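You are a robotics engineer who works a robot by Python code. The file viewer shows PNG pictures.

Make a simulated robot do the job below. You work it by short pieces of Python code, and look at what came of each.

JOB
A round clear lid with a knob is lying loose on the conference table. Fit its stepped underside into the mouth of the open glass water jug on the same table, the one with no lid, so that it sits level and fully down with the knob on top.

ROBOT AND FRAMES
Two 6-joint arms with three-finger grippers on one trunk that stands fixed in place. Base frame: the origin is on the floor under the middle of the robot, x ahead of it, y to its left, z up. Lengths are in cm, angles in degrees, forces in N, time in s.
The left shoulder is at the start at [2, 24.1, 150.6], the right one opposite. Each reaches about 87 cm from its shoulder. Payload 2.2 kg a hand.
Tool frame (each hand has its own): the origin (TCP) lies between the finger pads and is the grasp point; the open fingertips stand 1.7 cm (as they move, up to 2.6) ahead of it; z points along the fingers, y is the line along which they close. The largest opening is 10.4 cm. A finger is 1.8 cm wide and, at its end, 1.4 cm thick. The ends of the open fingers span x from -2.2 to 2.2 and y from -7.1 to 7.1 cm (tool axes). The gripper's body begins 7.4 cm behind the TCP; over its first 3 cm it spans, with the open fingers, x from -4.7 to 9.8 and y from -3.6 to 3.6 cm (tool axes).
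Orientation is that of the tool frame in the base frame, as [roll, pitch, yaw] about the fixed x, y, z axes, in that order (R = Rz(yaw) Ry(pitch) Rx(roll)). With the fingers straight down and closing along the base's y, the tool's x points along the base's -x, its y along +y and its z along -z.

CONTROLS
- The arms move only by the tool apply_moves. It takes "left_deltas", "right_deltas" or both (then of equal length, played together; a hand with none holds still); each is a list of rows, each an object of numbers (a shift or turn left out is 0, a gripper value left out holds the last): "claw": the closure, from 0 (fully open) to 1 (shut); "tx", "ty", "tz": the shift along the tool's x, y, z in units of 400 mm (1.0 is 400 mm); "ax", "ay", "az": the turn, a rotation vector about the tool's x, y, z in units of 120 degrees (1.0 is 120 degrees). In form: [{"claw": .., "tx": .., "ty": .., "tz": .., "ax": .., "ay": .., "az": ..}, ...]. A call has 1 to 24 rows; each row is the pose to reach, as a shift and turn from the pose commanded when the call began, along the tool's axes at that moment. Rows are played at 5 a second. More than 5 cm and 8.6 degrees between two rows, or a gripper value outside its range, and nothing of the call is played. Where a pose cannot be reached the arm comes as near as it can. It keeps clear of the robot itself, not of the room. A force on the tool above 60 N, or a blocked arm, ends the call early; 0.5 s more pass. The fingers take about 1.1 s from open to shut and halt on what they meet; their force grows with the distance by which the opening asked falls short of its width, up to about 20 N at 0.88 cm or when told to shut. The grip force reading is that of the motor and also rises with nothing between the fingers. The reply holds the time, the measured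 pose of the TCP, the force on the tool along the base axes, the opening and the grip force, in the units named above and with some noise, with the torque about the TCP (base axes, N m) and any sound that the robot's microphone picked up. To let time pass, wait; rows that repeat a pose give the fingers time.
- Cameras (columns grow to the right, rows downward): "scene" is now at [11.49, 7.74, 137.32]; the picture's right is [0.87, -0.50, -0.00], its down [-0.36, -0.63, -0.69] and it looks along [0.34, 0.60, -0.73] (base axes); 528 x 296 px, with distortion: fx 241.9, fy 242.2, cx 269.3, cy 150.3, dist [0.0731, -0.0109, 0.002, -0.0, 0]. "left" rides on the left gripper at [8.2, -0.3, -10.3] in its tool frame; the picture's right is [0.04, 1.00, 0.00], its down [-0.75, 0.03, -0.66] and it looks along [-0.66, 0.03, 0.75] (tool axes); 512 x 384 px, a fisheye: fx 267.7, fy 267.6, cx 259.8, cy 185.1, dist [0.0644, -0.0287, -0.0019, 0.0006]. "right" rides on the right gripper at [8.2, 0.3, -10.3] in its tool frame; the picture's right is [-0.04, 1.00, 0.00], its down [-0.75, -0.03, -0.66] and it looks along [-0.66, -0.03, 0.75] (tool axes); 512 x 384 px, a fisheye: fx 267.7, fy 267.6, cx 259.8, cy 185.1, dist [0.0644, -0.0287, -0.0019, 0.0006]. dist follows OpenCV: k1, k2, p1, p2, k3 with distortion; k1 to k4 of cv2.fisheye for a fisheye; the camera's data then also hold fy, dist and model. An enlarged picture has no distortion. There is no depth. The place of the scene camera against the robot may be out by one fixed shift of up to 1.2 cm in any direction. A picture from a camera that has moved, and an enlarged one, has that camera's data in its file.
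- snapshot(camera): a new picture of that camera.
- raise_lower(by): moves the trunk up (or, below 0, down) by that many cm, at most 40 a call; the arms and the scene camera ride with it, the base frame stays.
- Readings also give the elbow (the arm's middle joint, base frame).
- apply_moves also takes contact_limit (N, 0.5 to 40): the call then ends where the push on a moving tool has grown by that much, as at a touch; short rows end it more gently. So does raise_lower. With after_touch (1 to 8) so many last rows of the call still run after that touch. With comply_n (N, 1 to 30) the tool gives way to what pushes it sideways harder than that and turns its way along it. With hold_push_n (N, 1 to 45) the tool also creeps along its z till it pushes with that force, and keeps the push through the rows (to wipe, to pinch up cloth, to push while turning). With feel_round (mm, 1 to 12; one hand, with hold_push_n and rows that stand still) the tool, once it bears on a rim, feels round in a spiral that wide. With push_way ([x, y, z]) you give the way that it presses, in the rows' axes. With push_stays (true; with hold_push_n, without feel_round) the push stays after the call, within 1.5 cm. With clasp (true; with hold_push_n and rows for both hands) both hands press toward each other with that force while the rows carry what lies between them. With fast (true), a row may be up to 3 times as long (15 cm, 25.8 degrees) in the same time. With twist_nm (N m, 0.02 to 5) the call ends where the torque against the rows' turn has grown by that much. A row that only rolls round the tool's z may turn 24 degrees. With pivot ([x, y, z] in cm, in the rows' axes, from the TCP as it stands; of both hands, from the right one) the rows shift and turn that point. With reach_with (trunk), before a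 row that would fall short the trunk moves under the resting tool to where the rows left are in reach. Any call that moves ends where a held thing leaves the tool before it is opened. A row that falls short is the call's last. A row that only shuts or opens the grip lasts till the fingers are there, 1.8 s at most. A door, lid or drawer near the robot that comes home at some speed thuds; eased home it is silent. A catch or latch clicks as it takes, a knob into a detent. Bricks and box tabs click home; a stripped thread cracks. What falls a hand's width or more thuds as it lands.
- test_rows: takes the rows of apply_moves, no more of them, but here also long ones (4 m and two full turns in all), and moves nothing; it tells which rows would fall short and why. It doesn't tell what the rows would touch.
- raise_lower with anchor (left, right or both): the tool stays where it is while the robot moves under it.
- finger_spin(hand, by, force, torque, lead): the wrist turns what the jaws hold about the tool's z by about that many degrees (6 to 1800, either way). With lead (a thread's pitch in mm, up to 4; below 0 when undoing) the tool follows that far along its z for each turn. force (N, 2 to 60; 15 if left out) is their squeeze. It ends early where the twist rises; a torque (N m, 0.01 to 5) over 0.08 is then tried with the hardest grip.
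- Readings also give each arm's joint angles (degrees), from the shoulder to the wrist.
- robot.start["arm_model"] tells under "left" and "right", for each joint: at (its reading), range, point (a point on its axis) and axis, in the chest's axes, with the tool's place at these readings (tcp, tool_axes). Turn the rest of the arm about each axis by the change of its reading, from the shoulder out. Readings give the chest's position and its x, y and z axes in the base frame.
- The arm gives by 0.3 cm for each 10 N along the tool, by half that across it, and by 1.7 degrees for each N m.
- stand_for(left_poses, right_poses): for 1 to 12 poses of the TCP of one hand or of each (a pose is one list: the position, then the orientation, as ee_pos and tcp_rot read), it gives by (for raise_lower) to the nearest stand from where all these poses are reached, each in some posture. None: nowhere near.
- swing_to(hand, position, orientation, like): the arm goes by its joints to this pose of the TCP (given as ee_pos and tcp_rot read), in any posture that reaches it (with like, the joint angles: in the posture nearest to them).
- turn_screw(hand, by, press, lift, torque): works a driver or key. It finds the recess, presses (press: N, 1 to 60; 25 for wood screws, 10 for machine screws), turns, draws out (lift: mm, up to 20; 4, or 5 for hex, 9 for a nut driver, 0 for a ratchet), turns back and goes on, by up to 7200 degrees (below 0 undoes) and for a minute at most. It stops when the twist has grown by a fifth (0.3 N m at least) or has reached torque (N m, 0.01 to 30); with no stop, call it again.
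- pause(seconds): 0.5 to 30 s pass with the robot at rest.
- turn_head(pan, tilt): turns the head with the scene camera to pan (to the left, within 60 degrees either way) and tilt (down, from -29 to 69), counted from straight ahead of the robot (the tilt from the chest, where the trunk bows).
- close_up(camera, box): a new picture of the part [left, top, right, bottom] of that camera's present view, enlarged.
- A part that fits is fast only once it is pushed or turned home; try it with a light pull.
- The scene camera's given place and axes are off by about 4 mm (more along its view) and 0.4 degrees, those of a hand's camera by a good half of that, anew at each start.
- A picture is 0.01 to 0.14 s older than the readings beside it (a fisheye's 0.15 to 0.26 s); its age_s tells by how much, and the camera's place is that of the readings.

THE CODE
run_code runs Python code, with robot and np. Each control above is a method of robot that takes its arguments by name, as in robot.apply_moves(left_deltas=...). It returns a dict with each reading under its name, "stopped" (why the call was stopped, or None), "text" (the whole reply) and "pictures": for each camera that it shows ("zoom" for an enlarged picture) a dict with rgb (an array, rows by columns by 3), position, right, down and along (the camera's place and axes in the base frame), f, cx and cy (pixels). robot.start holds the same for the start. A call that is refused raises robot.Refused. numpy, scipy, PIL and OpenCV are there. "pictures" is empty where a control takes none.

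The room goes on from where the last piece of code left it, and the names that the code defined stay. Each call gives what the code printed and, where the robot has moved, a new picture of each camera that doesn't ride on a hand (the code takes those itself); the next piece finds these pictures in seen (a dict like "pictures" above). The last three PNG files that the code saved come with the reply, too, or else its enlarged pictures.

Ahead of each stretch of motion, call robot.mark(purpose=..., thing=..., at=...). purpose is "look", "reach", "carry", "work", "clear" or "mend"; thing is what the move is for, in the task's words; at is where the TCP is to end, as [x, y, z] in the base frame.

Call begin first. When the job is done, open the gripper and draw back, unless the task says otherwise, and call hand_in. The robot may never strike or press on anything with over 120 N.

Request:
begin()

```text
The code runs in /workdir/runs/start0.
clock: 0.0
left_ee_pos: [37.65, 38.74, 106.5]
left_tcp_rot: [179.9, 0.0, -180.0]
left_ft_force: [-1.2, 0.7, 0.6]
left_moment: [0.01, -0.03, 0.0]
left_gripper_width: 10.37
left_finger_force: 0.1
left_joint angles: [3.0, 30.7, 0.0, 105.8, 32.1, -106.5, 8.3]
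left_elbow: [6.49, 41.63, 121.47]
right_ee_pos: [51.53, -24.19, 111.67]
right_tcp_rot: [180.0, 0.0, 180.0]
right_ft_force: [-0.1, 0.4, -0.2]
right_moment: [0.0, 0.01, 0.0]
right_gripper_width: 10.41
right_finger_force: 0.1
right_joint angles: [29.4, 0.0, 0.0, 85.7, 0.0, -115.1, 0.0]
right_elbow: [21.53, -24.21, 122.08]
trunk travel left (down, up): [-69.8, 4.4]
chest position: [0.04, -0.02, 150.62]
chest axes: [[1.0, 0.0, -0.0008], [0.0, 1.0, -0.0001], [0.0008, 0.0001, 1.0]]
head pan, tilt: [60.2, 46.6]
at 0 s; pictures: scene
```

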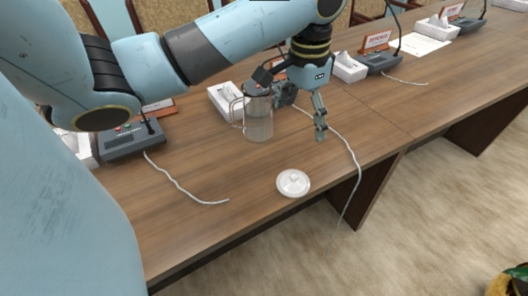

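```python
from PIL import Image
import cv2, json
print(robot.start.keys())
for k,v in robot.start.items():
    if k not in ('pictures','text'): print(k, v)
for k,v in robot.start['pictures'].items():
    print(k, {a:b for a,b in v.items() if a!='rgb'})
def save(p,name,scale=1):
    im=Image.fromarray(p['rgb'].astype(np.uint8))
    if scale!=1: im=im.resize((int(im.width*scale),int(im.height*scale)),Image.LANCZOS)
    im.save(name)
def info(p): return {a:b for a,b in p.items() if a!='rgb'}
s0=robot.snapshot(camera='scene')['pictures']['scene']
save(s0,'s0.png',2.5)
z0=robot.close_up(camera='scene',box=[210,65,340,205])['pictures']['zoom']
print(info(z0), z0['rgb'].shape)
save(z0,'z0.png')
l0=robot.snapshot(camera='left')['pictures']['left']
print(info(l0))
save(l0,'l0.png',2)
```

```text
dict_keys(['stopped', 'text', 'clock', 'left_ee_pos', 'left_tcp_rot', 'left_ft_force', 'left_moment', 'left_gripper_width', 'left_finger_force', 'left_joint angles', 'left_elbow', 'right_ee_pos', 'right_tcp_rot', 'right_ft_force', 'right_moment', 'right_gripper_width', 'right_finger_force', 'right_joint angles', 'right_elbow', 'trunk travel left (down, up)', 'chest position', 'chest axes', 'head pan, tilt', 'pictures', 'arm_model'])
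stopped None
clock 0.0
left_ee_pos [37.65, 38.74, 106.5]
left_tcp_rot [179.9, 0.0, -180.0]
left_ft_force [-1.2, 0.7, 0.6]
left_moment [0.01, -0.03, 0.0]
left_gripper_width 10.37
left_finger_force 0.1
left_joint angles [3.0, 30.7, 0.0, 105.8, 32.1, -106.5, 8.3]
left_elbow [6.49, 41.63, 121.47]
right_ee_pos [51.53, -24.19, 111.67]
right_tcp_rot [180.0, 0.0, 180.0]
right_ft_force [-0.1, 0.4, -0.2]
right_moment [0.0, 0.01, 0.0]
right_gripper_width 10.41
right_finger_force 0.1
right_joint angles [29.4, 0.0, 0.0, 85.7, 0.0, -115.1, 0.0]
right_elbow [21.53, -24.21, 122.08]
trunk travel left (down, up) [-69.8, 4.4]
chest position [0.04, -0.02, 150.62]
chest axes [[1.0, 0.0, -0.0008], [0.0, 1.0, -0.0001], [0.0008, 0.0001, 1.0]]
head pan, tilt [60.2, 46.6]
arm_model {'left': {'at': [3.01, 30.71, 0.0, 105.77, 32.13, -106.47, 8.32], 'range': [[-66.0, 170.0], [-23.0, 147.0], [0.0, 0.0], [2.0, 144.0], [-164.0, 164.0], [-115.0, 115.0], [-172.0, 172.0]], 'point': [[1.95, 17.0, 0.03], [1.95, 24.1, 0.03], [2.42, 29.36, -8.81], [6.55, 41.63, -29.28], [17.12, 41.72, -28.86], [37.56, 38.73, -22.74], [37.56, 38.73, -28.24]], 'axis': [[0.0, -1.0, -0.0001], [0.9986, 0.0, 0.0528], [0.0, 0.0, 0.0], [0.027, -0.8597, -0.5101], [-0.9487, 0.1389, -0.2842], [-0.1448, -0.9895, -0.0002], [-0.0008, -0.0001, 1.0]], 'slides': [False, False, False, False, False, False, False], 'tcp': [37.57, 38.73, -43.96], 'tool_axes': [[-1.0, 0.0001, -0.0008], [0.0001, 1.0, 0.0001], [0.0008, 0.0001, -1.0]]}, 'right': {'at': [29.44, 0.0, 0.0, 85.73, 0.0, -115.14, 0.0], 'range': [[-66.0, 170.0], [-23.0, 147.0], [0.0, 0.0], [2.0, 144.0], [-164.0, 164.0], [-115.0, 115.0], [-172.0, 172.0]], 'point': [[1.95, -17.04, 0.02], [1.95, -24.14, 0.02], [7.01, -24.13, -8.94], [21.48, -24.13, -28.36], [31.94, -24.13, -26.8], [51.44, -24.13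, -17.64], [51.44, -24.13, -23.14]], 'axis': [[0.0, -1.0, -0.0001], [-0.8707, 0.0001, -0.4918], [0.0, 0.0, 0.0], [0.0, -1.0, -0.0001], [0.9049, 0.0, 0.4256], [0.0, -1.0, -0.0001], [0.0009, 0.0001, -1.0]], 'slides': [False, False, False, False, False, False, False], 'tcp': [51.46, -24.13, -38.85], 'tool_axes': [[-1.0, 0.0, -0.0009], [0.0, 1.0, 0.0001], [0.0009, 0.0001, -1.0]]}}
scene {'position': array([ 11.49,   7.74, 137.32]), 'right': array([ 8.674e-01, -4.976e-01, -2.000e-04]), 'down': array([-0.3616, -0.6301, -0.6872]), 'along': array([ 0.3418,  0.5962, -0.7265]), 'f': 241.9, 'cx': 269.3, 'cy': 150.3, 'fy': 242.2, 'dist': array([ 0.0731, -0.0109,  0.002 , -0.    ,  0.    ]), 'model': 'radial', 'age_s': 0.129}
right {'position': array([ 43.33, -23.91, 122.11]), 'right': array([3.970e-02, 9.992e-01, 9.000e-04]), 'down': array([ 0.7543, -0.0305,  0.6559]), 'along': array([ 0.6554, -0.0253, -0.7549]), 'f': 267.7, 'cx': 259.8, 'cy': 185.1, 'fy': 267.6, 'dist': array([ 0.0644, -0.0287, -0.0019,  0.0006]), 'model': 'fisheye', 'age_s': 0.243}
left {'position': array([ 29.14,  38.4 , 116.96]), 'right': array([-0.0395,  0.9992, -0.0011]), 'down': array([0.7545, 0.0305, 0.6556]), 'along': array([ 0.6552,  0.0251, -0.7551]), 'f': 267.7, 'cx': 259.8, 'cy': 185.1, 'fy': 267.6, 'dist': array([ 0.0644, -0.0287, -0.0019,  0.0006]), 'model': 'fisheye', 'age_s': 0.165}
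{'position': array([ 11.49,   7.74, 137.32]), 'right': array([ 8.674e-01, -4.976e-01, -2.000e-04]), 'down': array([-0.3616, -0.6301, -0.6872]), 'along': array([ 0.3418,  0.5962, -0.7265]), 'f': 515.7, 'cx': 252.0, 'cy': 180.3, 'age_s': 0.129} (296, 528, 3)
{'position': array([ 29.14,  38.4 , 116.96]), 'right': array([-0.0395,  0.9992, -0.0011]), 'down': array([0.7545, 0.0305, 0.6556]), 'along': array([ 0.6552,  0.0251, -0.7551]), 'f': 267.7, 'cx': 259.8, 'cy': 185.1, 'fy': 267.6, 'dist': array([ 0.0644, -0.0287, -0.0019,  0.0006]), 'model': 'fisheye', 'age_s': 0.165}
at 0 s; pictures: s0.png, z0.png, l0.png
```

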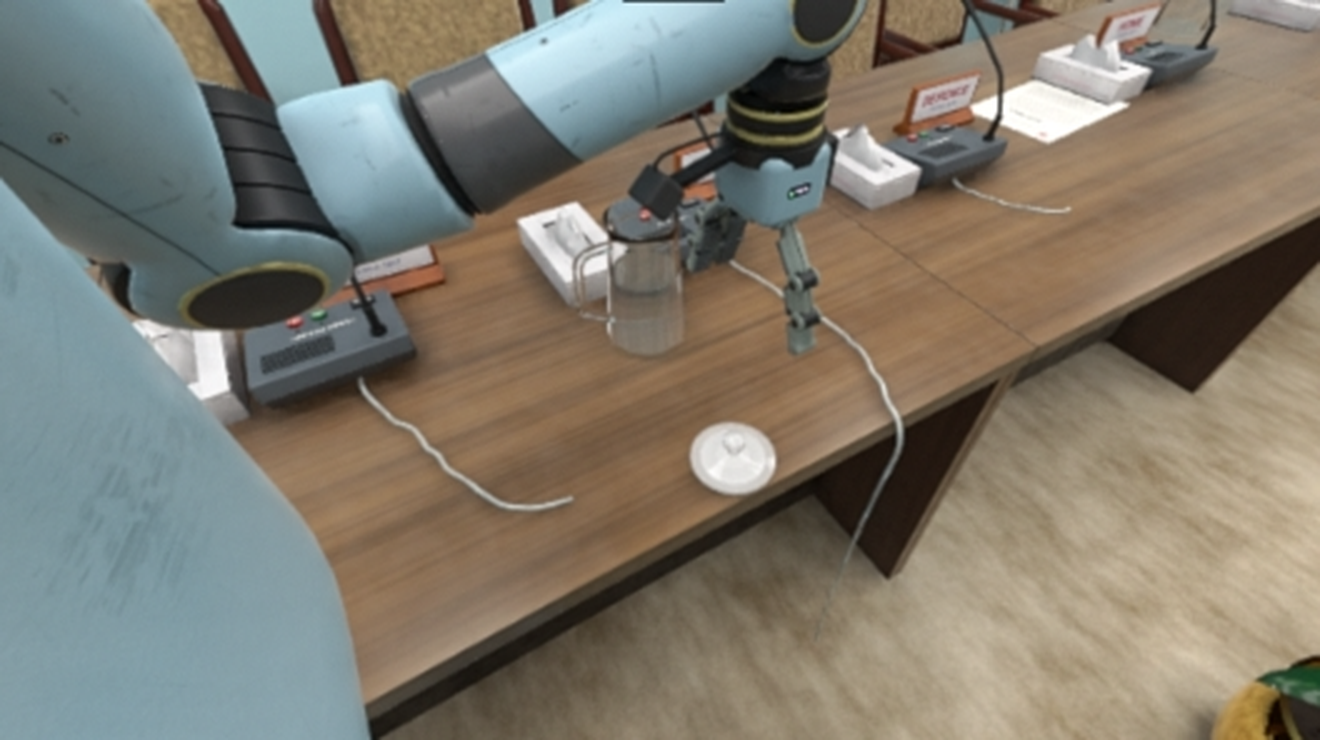

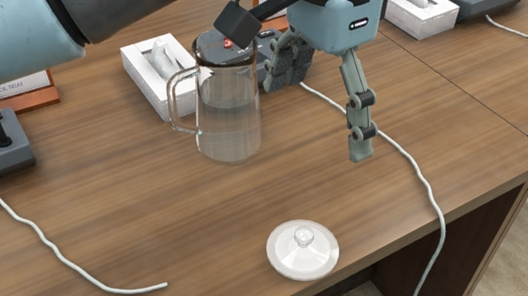

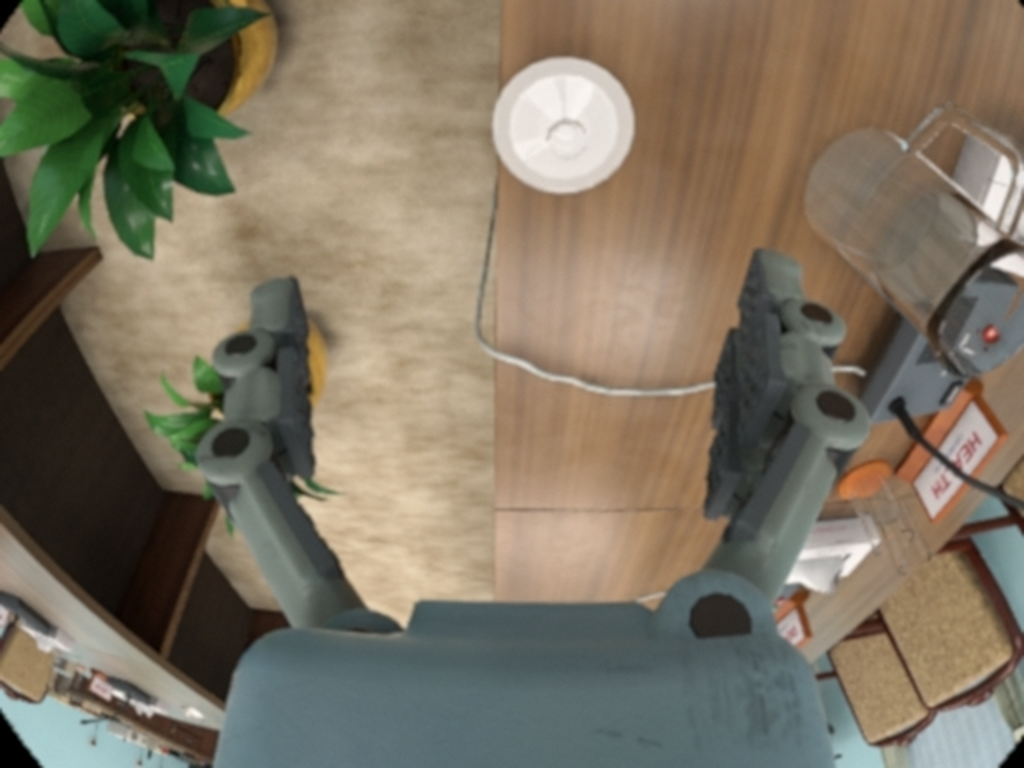

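```python
zl=robot.close_up(camera='scene',box=[266,160,322,206])['pictures']['zoom']
print(info(zl), zl['rgb'].shape); save(zl,'zl.png',2.5)
zj=robot.close_up(camera='scene',box=[215,70,300,150])['pictures']['zoom']
print(info(zj), zj['rgb'].shape); save(zj,'zj.png',2.5)
hl=robot.close_up(camera='left',box=[236,20,328,105])['pictures']['zoom']
print(info(hl), hl['rgb'].shape); save(hl,'hl.png',2)
```

```text
{'position': array([ 11.49,   7.74, 137.32]), 'right': array([ 8.674e-01, -4.976e-01, -2.000e-04]), 'down': array([-0.3616, -0.6301, -0.6872]), 'along': array([ 0.3418,  0.5962, -0.7265]), 'f': 1569.6, 'cx': 104.1, 'cy': -62.7, 'age_s': 0.129} (296, 528, 3)
{'position': array([ 11.49,   7.74, 137.32]), 'right': array([ 8.674e-01, -4.976e-01, -2.000e-04]), 'down': array([-0.3616, -0.6301, -0.6872]), 'along': array([ 0.3418,  0.5962, -0.7265]), 'f': 902.3, 'cx': 307.7, 'cy': 297.3, 'age_s': 0.129} (296, 528, 3)
{'position': array([ 29.14,  38.4 , 116.96]), 'right': array([-0.0395,  0.9992, -0.0011]), 'down': array([0.7545, 0.0305, 0.6556]), 'along': array([ 0.6552,  0.0251, -0.7551]), 'f': 1282.3, 'cx': 132.4, 'cy': 906.2, 'age_s': 0.165} (512, 512, 3)
at 0 s; pictures: zl.png, zj.png, hl.png
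```

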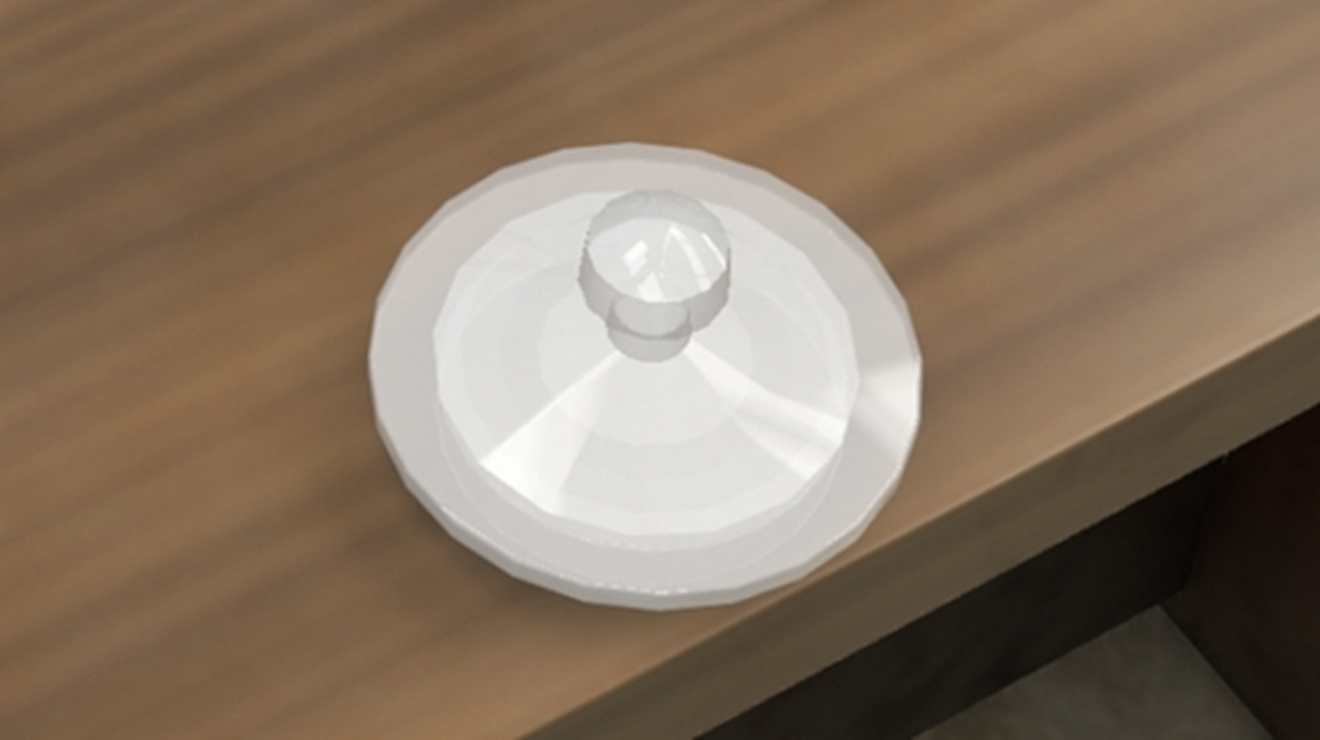

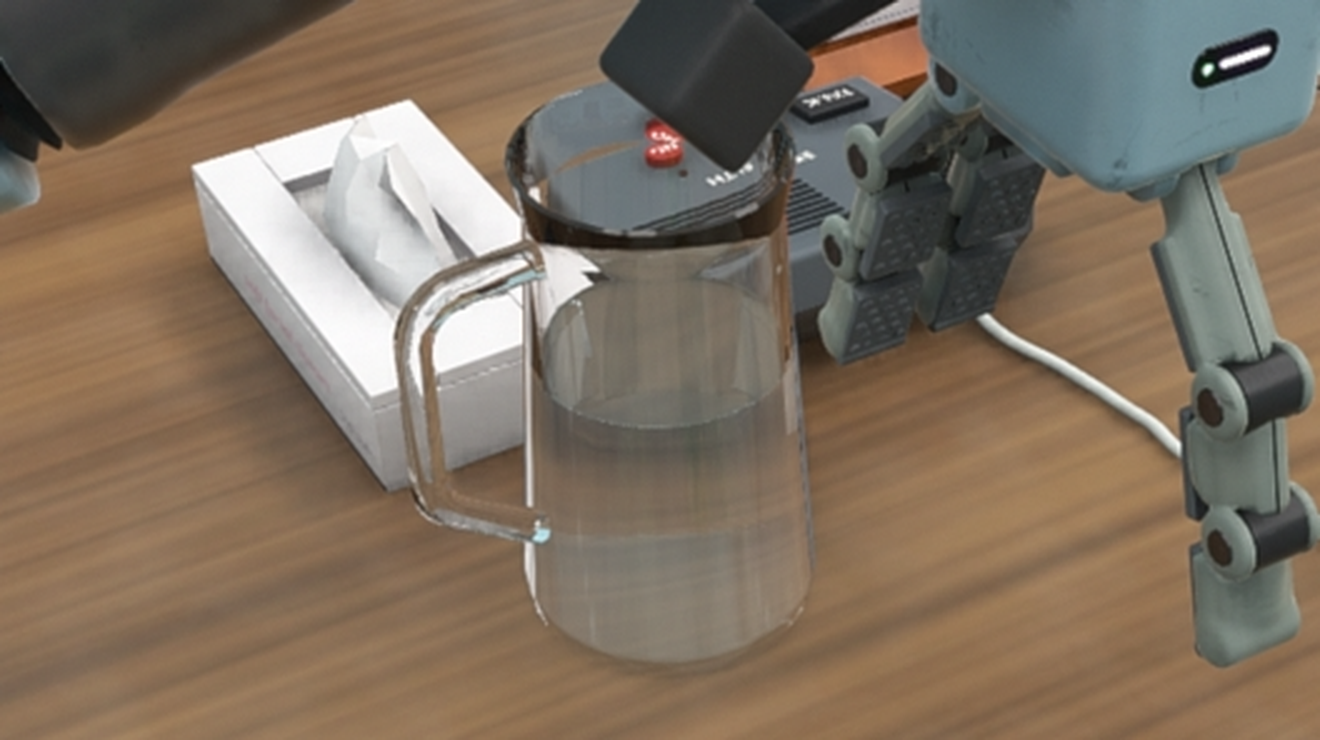

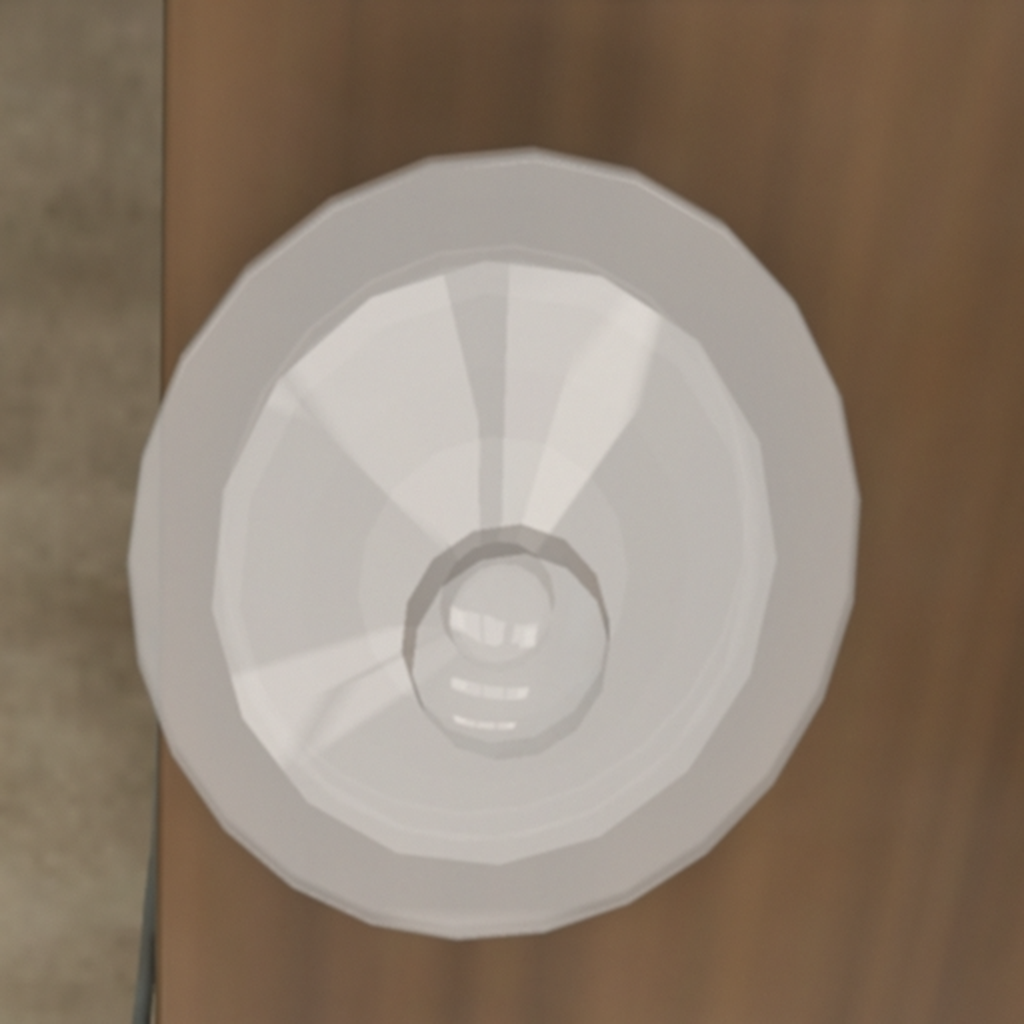

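```python
from scipy.optimize import least_squares
from scipy.spatial.transform import Rotation as Rot
def ray(p,u,v):
    fx=p['f']; fy=p.get('fy',fx)
    if 'dist' in p and p.get('model')=='fisheye':
        K=np.array([[fx,0,p['cx']],[0,fy,p['cy']],[0,0,1.]])
        xy=cv2.fisheye.undistortPoints(np.array([[[u,v]]],float),K,np.array(p['dist'],float))[0,0]
    elif 'dist' in p:
        K=np.array([[fx,0,p['cx']],[0,fy,p['cy']],[0,0,1.]])
        xy=cv2.undistortPoints(np.array([[[u,v]]],float),K,np.array(p['dist'],float))[0,0]
    else: xy=((u-p['cx'])/fx,(v-p['cy'])/fy)
    d=np.array(p['right'])*xy[0]+np.array(p['down'])*xy[1]+np.array(p['along'])
    return np.array(p['position'],float), d/np.linalg.norm(d)
def proj(p,P):
    P=np.atleast_2d(P)-np.array(p['position'])
    C=np.stack([P@p['right'],P@p['down'],P@p['along']],1)
    fx=p['f']; fy=p.get('fy',fx)
    K=np.array([[fx,0,p['cx']],[0,fy,p['cy']],[0,0,1.]])
    if p.get('model')=='fisheye':
        return cv2.fisheye.projectPoints(C[None],np.zeros(3),np.zeros(3),K,np.array(p['dist'],float))[0][0]
    if 'dist' in p:
        return cv2.projectPoints(C,np.zeros(3),np.zeros(3),K,np.array(p['dist'],float))[0][:,0]
    return np.stack([fx*C[:,0]/C[:,2]+p['cx'],fy*C[:,1]/C[:,2]+p['cy']],1)
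def tri(rs):
    A=np.zeros((3,3));b=np.zeros(3)
    for o,d in rs:
        M=np.eye(3)-np.outer(d,d);A+=M;b+=M@o
    P=np.linalg.solve(A,b)
    return P,[np.linalg.norm(np.cross(P-o,d)) for o,d in rs]
def hit(r,z):
    o,d=r; return o+d*(z-o[2])/d[2]
def px(u,v,s): return ((u+.5)/s-.5,(v+.5)/s-.5)
print('knob',tri([ray(zl,*px(655,258,2.5)),ray(hl,*px(506,642,2))]))
rim_s=[(368,360),(379,298),(411,241),(465,191),(530,158),(630,143),(700,150),(775,176),(835,214),(882,263),(912,325),(922,385),(905,470),(850,543),(770,590),(660,610),(545,589),(470,549),(405,477),(378,420)]
rim_h=[(128,560),(143,460),(182,357),(245,270),(330,199),(427,158),(533,147),(636,169),(725,224),(795,302),(840,396),(860,500),(854,603),(822,699),(773,785),(707,855),(630,903),(546,932),(459,939),(372,925),(293,888),(224,830),(170,753),(139,665)]
def circ(P):
    A=np.c_[2*P[:,:2],np.ones(len(P))]; s=np.linalg.lstsq(A,(P[:,:2]**2).sum(1),rcond=None)[0]
    r=np.sqrt(s[2]+s[0]**2+s[1]**2); return s[:2],r,np.std(np.linalg.norm(P[:,:2]-s[:2],axis=1))
for z in (73,74,75,76,77,78,79):
    print(z,circ(np.array([hit(ray(zl,*px(u,v,2.5)),z) for u,v in rim_s])),circ(np.array([hit(ray(hl,*px(u,v,2)),z) for u,v in rim_h])))
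hj=robot.close_up(camera='left',box=[392,45,512,200])['pictures']['zoom']
print(info(hj), hj['rgb'].shape); save(hj,'hj.png',2)
r0=robot.snapshot(camera='right')['pictures']['right']; save(r0,'r0.png',2)
zo=robot.close_up(camera='scene',box=[380,0,528,80])['pictures']['zoom']; save(zo,'zo.png',2)
```

```text
knob (array([39.7345459 , 42.14580881, 79.94986173]), [np.float64(0.1858645567607883), np.float64(0.18586455676079675)])
73 (array([41.29006093, 44.23802416]), np.float64(5.623433260220668), np.float64(0.06952067359018432)) (array([41.03023462, 42.4582294 ]), np.float64(5.860532304448301), np.float64(0.024577894922723387))
74 (array([40.82675152, 43.67057975]), np.float64(5.536004260528251), np.float64(0.06843981734655509)) (array([40.75975612, 42.36591299]), np.float64(5.727217192882207), np.float64(0.02401879813194334))
75 (array([40.36344212, 43.10313534]), np.float64(5.448575260835614), np.float64(0.06735896110292575)) (array([40.48927763, 42.27359658]), np.float64(5.593902081315831), np.float64(0.02345970134116397))
76 (array([39.90013271, 42.53569094]), np.float64(5.361146261143088), np.float64(0.06627810485929629)) (array([40.21879914, 42.18128017]), np.float64(5.460586969749904), np.float64(0.022900604550382748))
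77 (array([39.43682331, 41.96824653]), np.float64(5.27371726145087), np.float64(0.06519724861566747)) (array([39.94832064, 42.08896376]), np.float64(5.327271858183838), np.float64(0.02234150775960232))
78 (array([38.9735139 , 41.40080213]), np.float64(5.186288261758056), np.float64(0.06411639237203719)) (array([39.67784215, 41.99664735]), np.float64(5.1939567466178005), np.float64(0.021782410968821872))
79 (array([38.5102045 , 40.83335772]), np.float64(5.098859262065663), np.float64(0.06303553612840677)) (array([39.40736365, 41.90433094]), np.float64(5.060641635051501), np.float64(0.021223314178042428))
{'position': array([ 29.14,  38.4 , 116.96]), 'right': array([-0.0395,  0.9992, -0.0011]), 'down': array([0.7545, 0.0305, 0.6556]), 'along': array([ 0.6552,  0.0251, -0.7551]), 'f': 530.6, 'cx': -281.4, 'cy': 455.9, 'age_s': 0.165} (512, 512, 3)
at 0 s; pictures: hj.png, r0.png, zo.png
```

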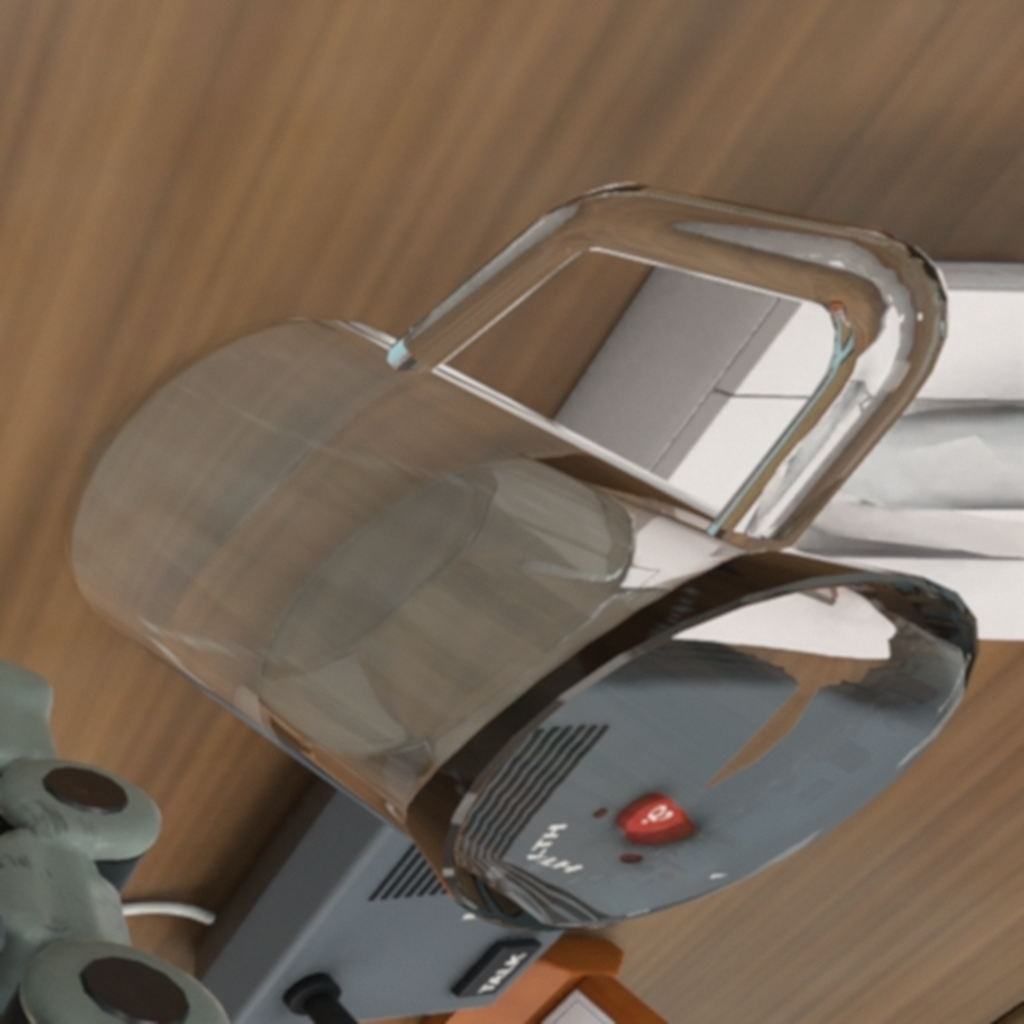

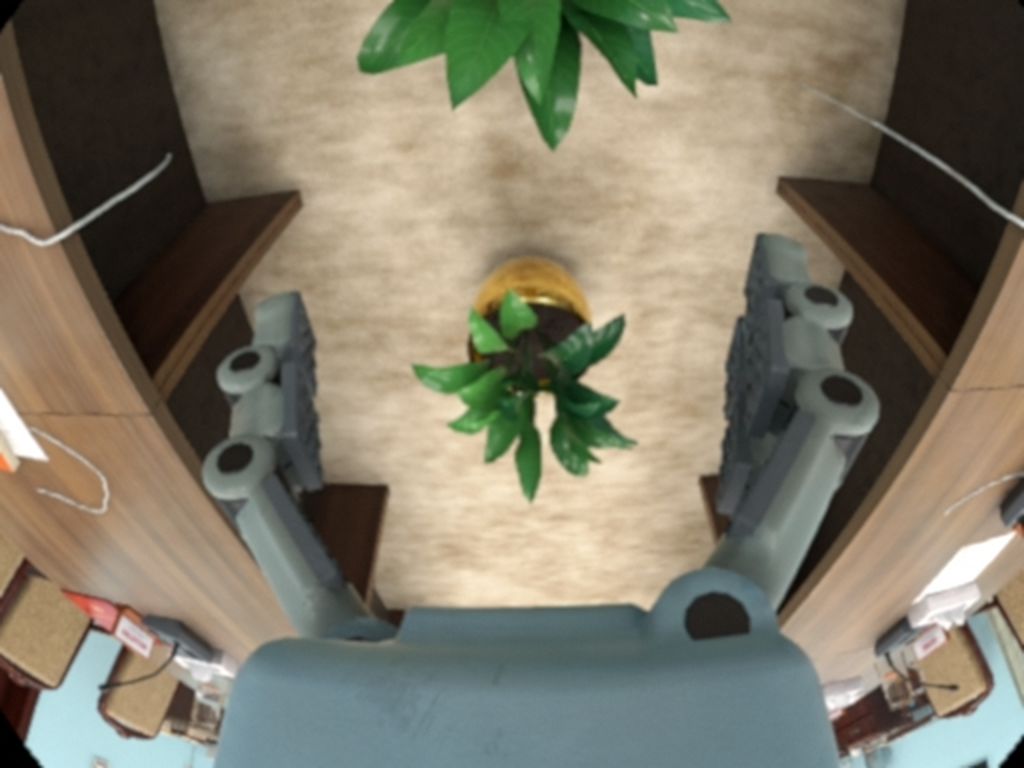

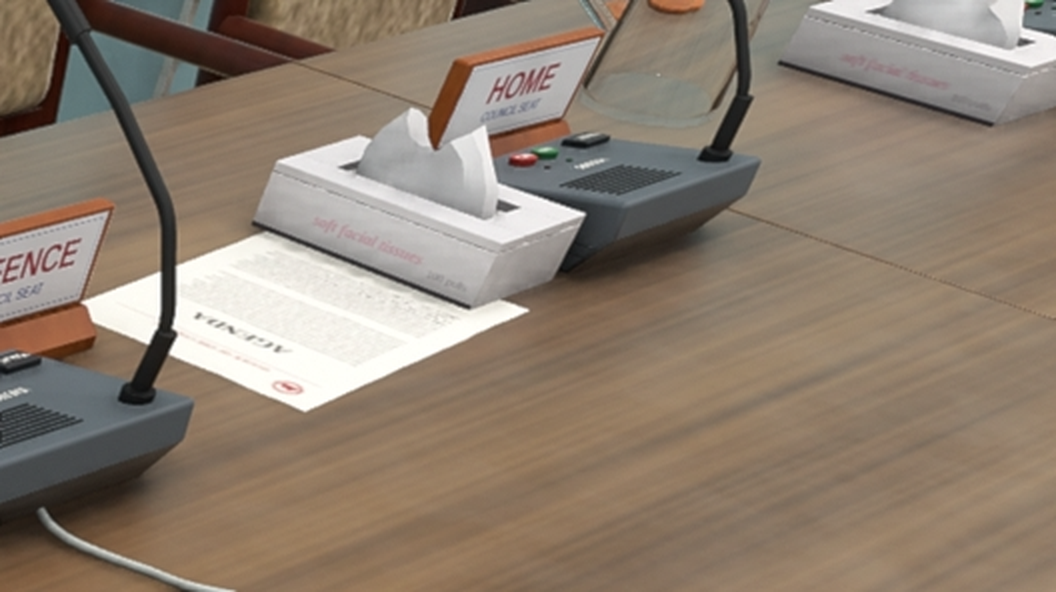

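```python
zr=robot.close_up(camera='scene',box=[236,74,278,102])['pictures']['zoom']
print(info(zr), zr['rgb'].shape); save(zr,'zr.png',2.5)
hr=robot.close_up(camera='left',box=[455,112,512,192])['pictures']['zoom']
print(info(hr), hr['rgb'].shape); save(hr,'hr.png',2)
hm=robot.close_up(camera='left',box=[400,150,512,300])['pictures']['zoom']
print(info(hm)); save(hm,'hm.png',2)
```

```text
{'position': array([ 11.49,   7.74, 137.32]), 'right': array([ 8.674e-01, -4.976e-01, -2.000e-04]), 'down': array([-0.3616, -0.6301, -0.6872]), 'along': array([ 0.3418,  0.5962, -0.7265]), 'f': 2587.4, 'cx': 394.9, 'cy': 810.8, 'age_s': 0.129} (296, 528, 3)
{'position': array([ 29.14,  38.4 , 116.96]), 'right': array([-0.0395,  0.9992, -0.0011]), 'down': array([0.7545, 0.0305, 0.6556]), 'along': array([ 0.6552,  0.0251, -0.7551]), 'f': 1071.6, 'cx': -924.0, 'cy': 445.0, 'age_s': 0.165} (512, 512, 3)
{'position': array([ 29.14,  38.4 , 116.96]), 'right': array([-0.0395,  0.9992, -0.0011]), 'down': array([0.7545, 0.0305, 0.6556]), 'along': array([ 0.6552,  0.0251, -0.7551]), 'f': 602.5, 'cx': -343.6, 'cy': 115.5, 'age_s': 0.165}
at 0 s; pictures: zr.png, hr.png, hm.png
```

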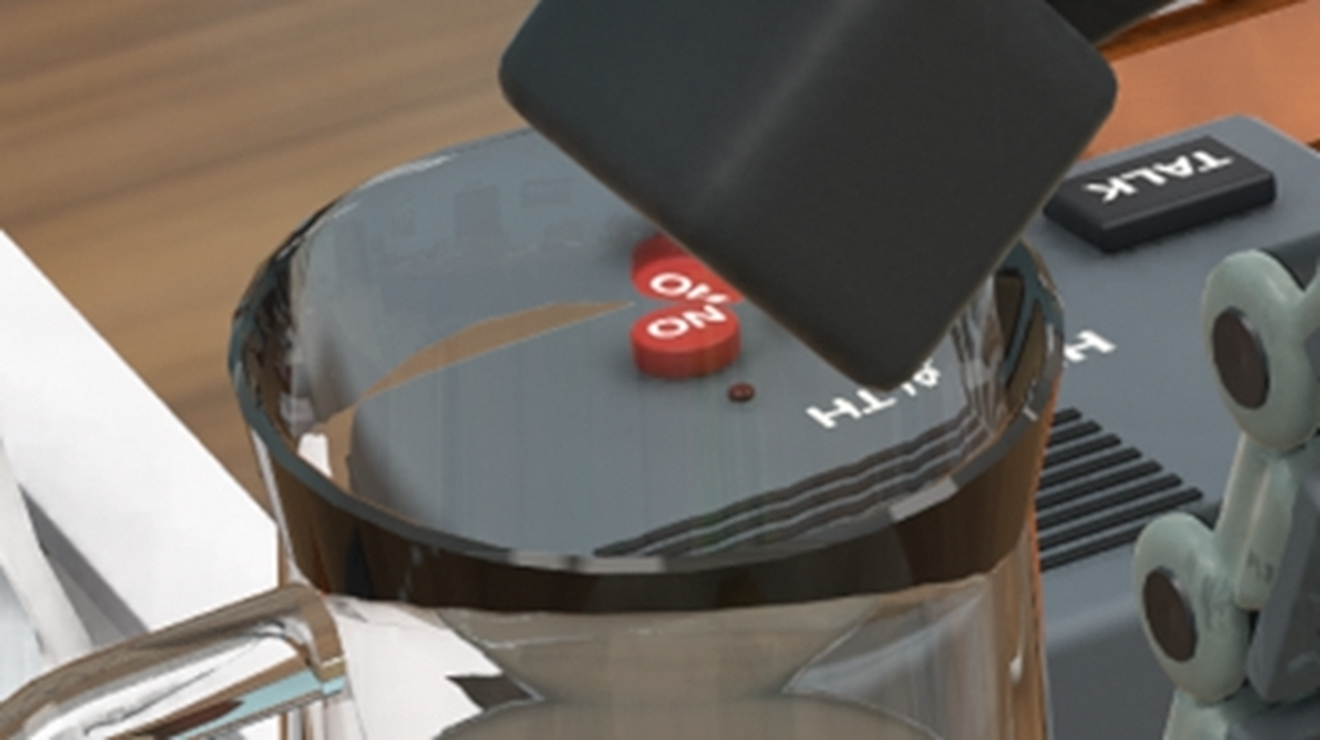

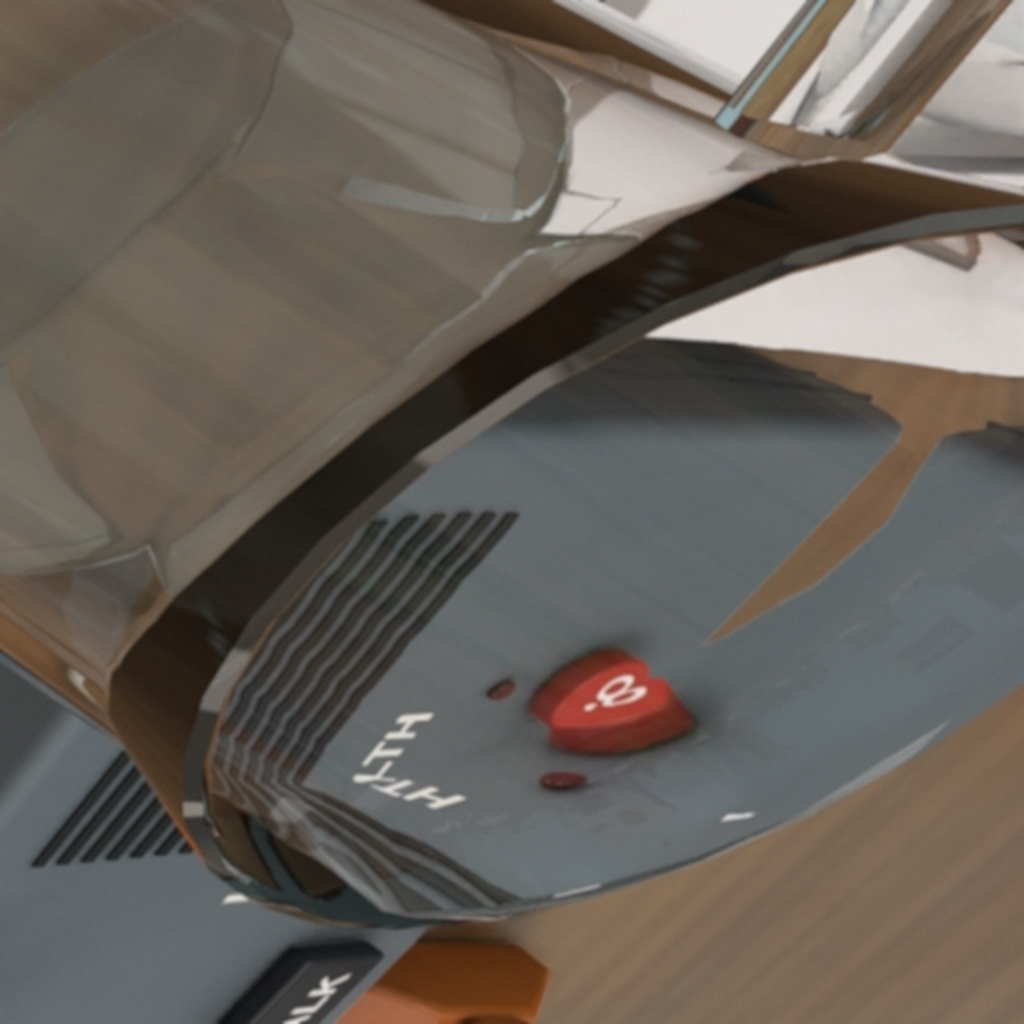

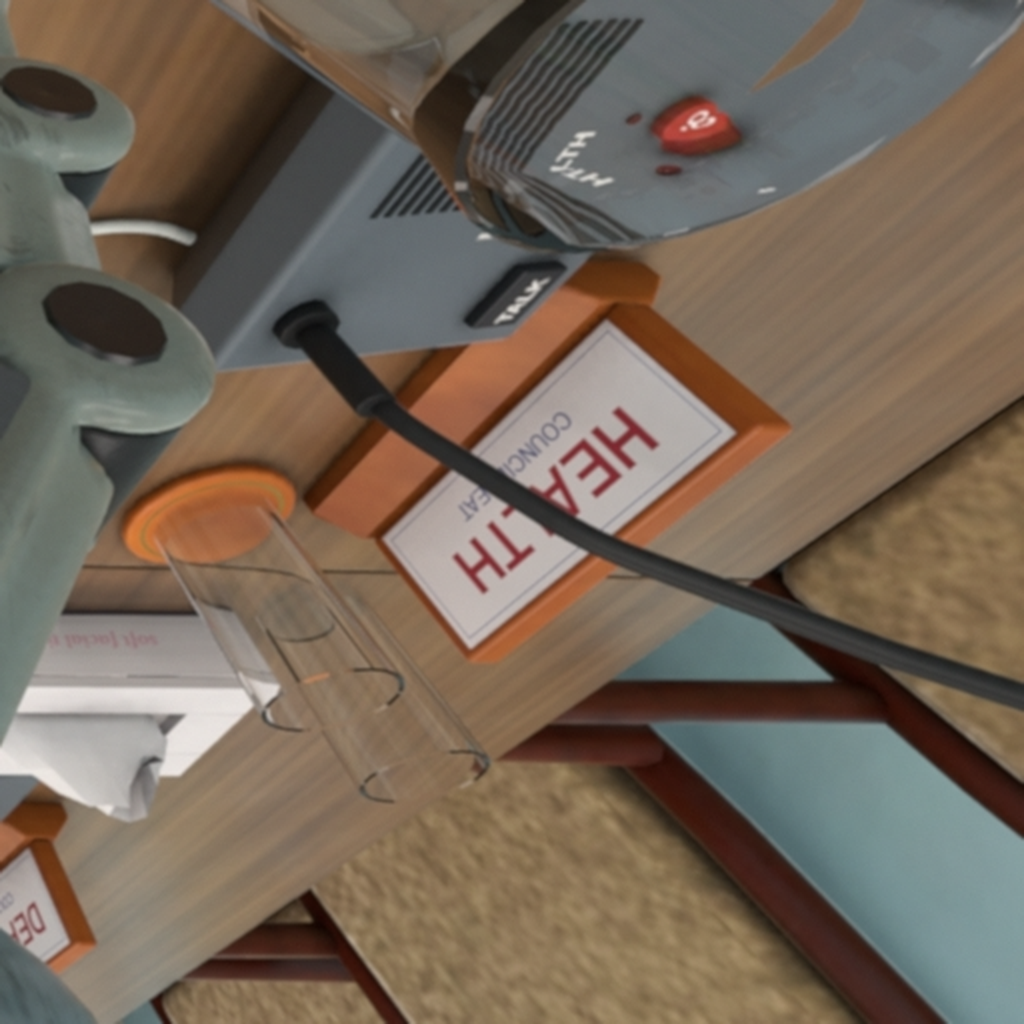

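```python
jr_s=[(525,130),(430,154),(350,194),(280,250),(240,303),(228,355),(243,412),(285,468),(350,514),(430,545),(510,563),(620,573),(720,568),(800,553),(895,522),(960,490),(1020,440),(1055,385),(1064,330),(1050,280),(1028,243)]
jr_h=[(1020,205),(930,214),(790,254),(660,308),(545,372),(420,453),(320,543),(235,648),(200,712),(184,790),(190,830),(215,874),(270,905),(340,922),(430,925),(520,914),(620,887),(740,845),(850,793),(945,738),(1020,690)]
jr_j=[(975,650),(972,618),(950,592),(915,576),(860,570),(965,688),(940,728),(900,776),(820,836),(720,890),(620,922),(540,928),(470,910),(445,870),(452,815),(470,785),(550,703),(620,655),(700,615),(780,585)]
for z in np.arange(92,101,1.):
    print(z,*[np.round(np.r_[c[0],c[1],c[2]],2) for c in (circ(np.array([hit(ray(zr,*px(u,v,2.5)),z) for u,v in jr_s])),circ(np.array([hit(ray(hr,*px(u,v,2)),z) for u,v in jr_h])),circ(np.array([hit(ray(hj,*px(u,v,2)),z) for u,v in jr_j])))])
print('handle low',tri([ray(zj,*px(541,534,2.5)),ray(hj,*px(398,355,2))]))
print('TALK',tri([ray(zr,*px(1160,175,2.5)),ray(hm,*px(522,298,2))]))
# jug base
jb_s=[(526,570),(540,615),(580,648),(630,668),(680,672),(740,660),(790,625),(813,580)]
jb_h=[(330,320),(290,320),(230,342),(160,388),(100,460),(72,540),(85,595)]
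for z in (73,74,75,76):
    print(z,*[np.round(np.r_[c[0],c[1],c[2]],2) for c in (circ(np.array([hit(ray(zj,*px(u,v,2.5)),z) for u,v in jb_s])),circ(np.array([hit(ray(hj,*px(u,v,2)),z) for u,v in jb_h])))])
    print('  edge',hit(ray(zl,*px(900,535,2.5)),z),hit(ray(zl,*px(1300,322,2.5)),z),hit(ray(hl,*px(164,100,2)),z),hit(ray(hl,*px(158,900,2)),z))
print('mic base',hit(ray(hm,*px(305,325,2)),80))
zm=robot.close_up(camera='scene',box=[200,0,350,84])['pictures']['zoom']; save(zm,'zm.png',2.5)
```

```text
92.0 [4.388e+01 7.300e+01 5.330e+00 2.000e-02] [4.426e+01 7.403e+01 5.870e+00 3.000e-02] [4.428e+01 7.397e+01 5.860e+00 5.000e-02]
93.0 [4.317e+01 7.156e+01 5.220e+00 2.000e-02] [4.366e+01 7.261e+01 5.640e+00 3.000e-02] [4.367e+01 7.254e+01 5.620e+00 5.000e-02]
94.0 [4.245e+01 7.012e+01 5.100e+00 2.000e-02] [4.305e+01 7.118e+01 5.400e+00 3.000e-02] [4.307e+01 7.112e+01 5.390e+00 5.000e-02]
95.0 [4.174e+01 6.868e+01 4.980e+00 2.000e-02] [4.245e+01 6.975e+01 5.170e+00 2.000e-02] [4.246e+01 6.969e+01 5.150e+00 4.000e-02]
96.0 [4.102e+01 6.724e+01 4.860e+00 2.000e-02] [4.184e+01 6.832e+01 4.930e+00 2.000e-02] [4.185e+01 6.827e+01 4.920e+00 4.000e-02]
97.0 [4.031e+01 6.580e+01 4.750e+00 2.000e-02] [4.123e+01 6.690e+01 4.700e+00 2.000e-02] [4.125e+01 6.684e+01 4.680e+00 4.000e-02]
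98.0 [3.959e+01 6.436e+01 4.630e+00 2.000e-02] [4.063e+01 6.547e+01 4.460e+00 2.000e-02] [4.064e+01 6.542e+01 4.450e+00 4.000e-02]
99.0 [3.888e+01 6.292e+01 4.510e+00 2.000e-02] [4.002e+01 6.404e+01 4.230e+00 2.000e-02] [4.003e+01 6.399e+01 4.210e+00 4.000e-02]
100.0 [3.816e+01 6.148e+01 4.390e+00 2.000e-02] [3.942e+01 6.261e+01 3.990e+00 2.000e-02] [3.943e+01 6.257e+01 3.980e+00 3.000e-02]
handle low (array([36.89431483, 70.10389458, 78.75293256]), [np.float64(0.006521422913233082), np.float64(0.006521422913219108)])
TALK (array([57.46596668, 82.70946066, 85.63142405]), [np.float64(0.27385376621028557), np.float64(0.2738537662102482)])
73 [43.16 71.37  6.06  0.08] [4.326e+01 7.158e+01 6.300e+00 3.000e-02]
  edge [43.31622641 38.41544699 73.        ] [53.35763711 38.51541304 73.        ] [34.77178877 37.11986526 73.        ] [46.40868622 37.17417155 73.        ]
74 [42.67 70.38  5.97  0.08] [4.294e+01 7.083e+01 6.150e+00 3.000e-02]
  edge [42.82141568 37.93852773 74.        ] [52.70670991 38.03693957 74.        ] [34.6436771  37.14898571 74.        ] [46.01585897 37.20205664 74.        ]
75 [42.17 69.39  5.87  0.07] [4.262e+01 7.007e+01 6.010e+00 3.000e-02]
  edge [42.32660494 37.46160846 75.        ] [52.05578272 37.55846611 75.        ] [34.51556544 37.17810615 75.        ] [45.62303171 37.22994173 75.        ]
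76 [41.68 68.4   5.78  0.07] [4.230e+01 6.932e+01 5.870e+00 3.000e-02]
  edge [41.83179421 36.9846892  76.        ] [51.40485553 37.07999265 76.        ] [34.38745377 37.2072266  76.        ] [45.23020445 37.25782682 76.        ]
mic base [64.84732766 82.94246031 80.        ]
at 0 s; pictures: zm.png
```

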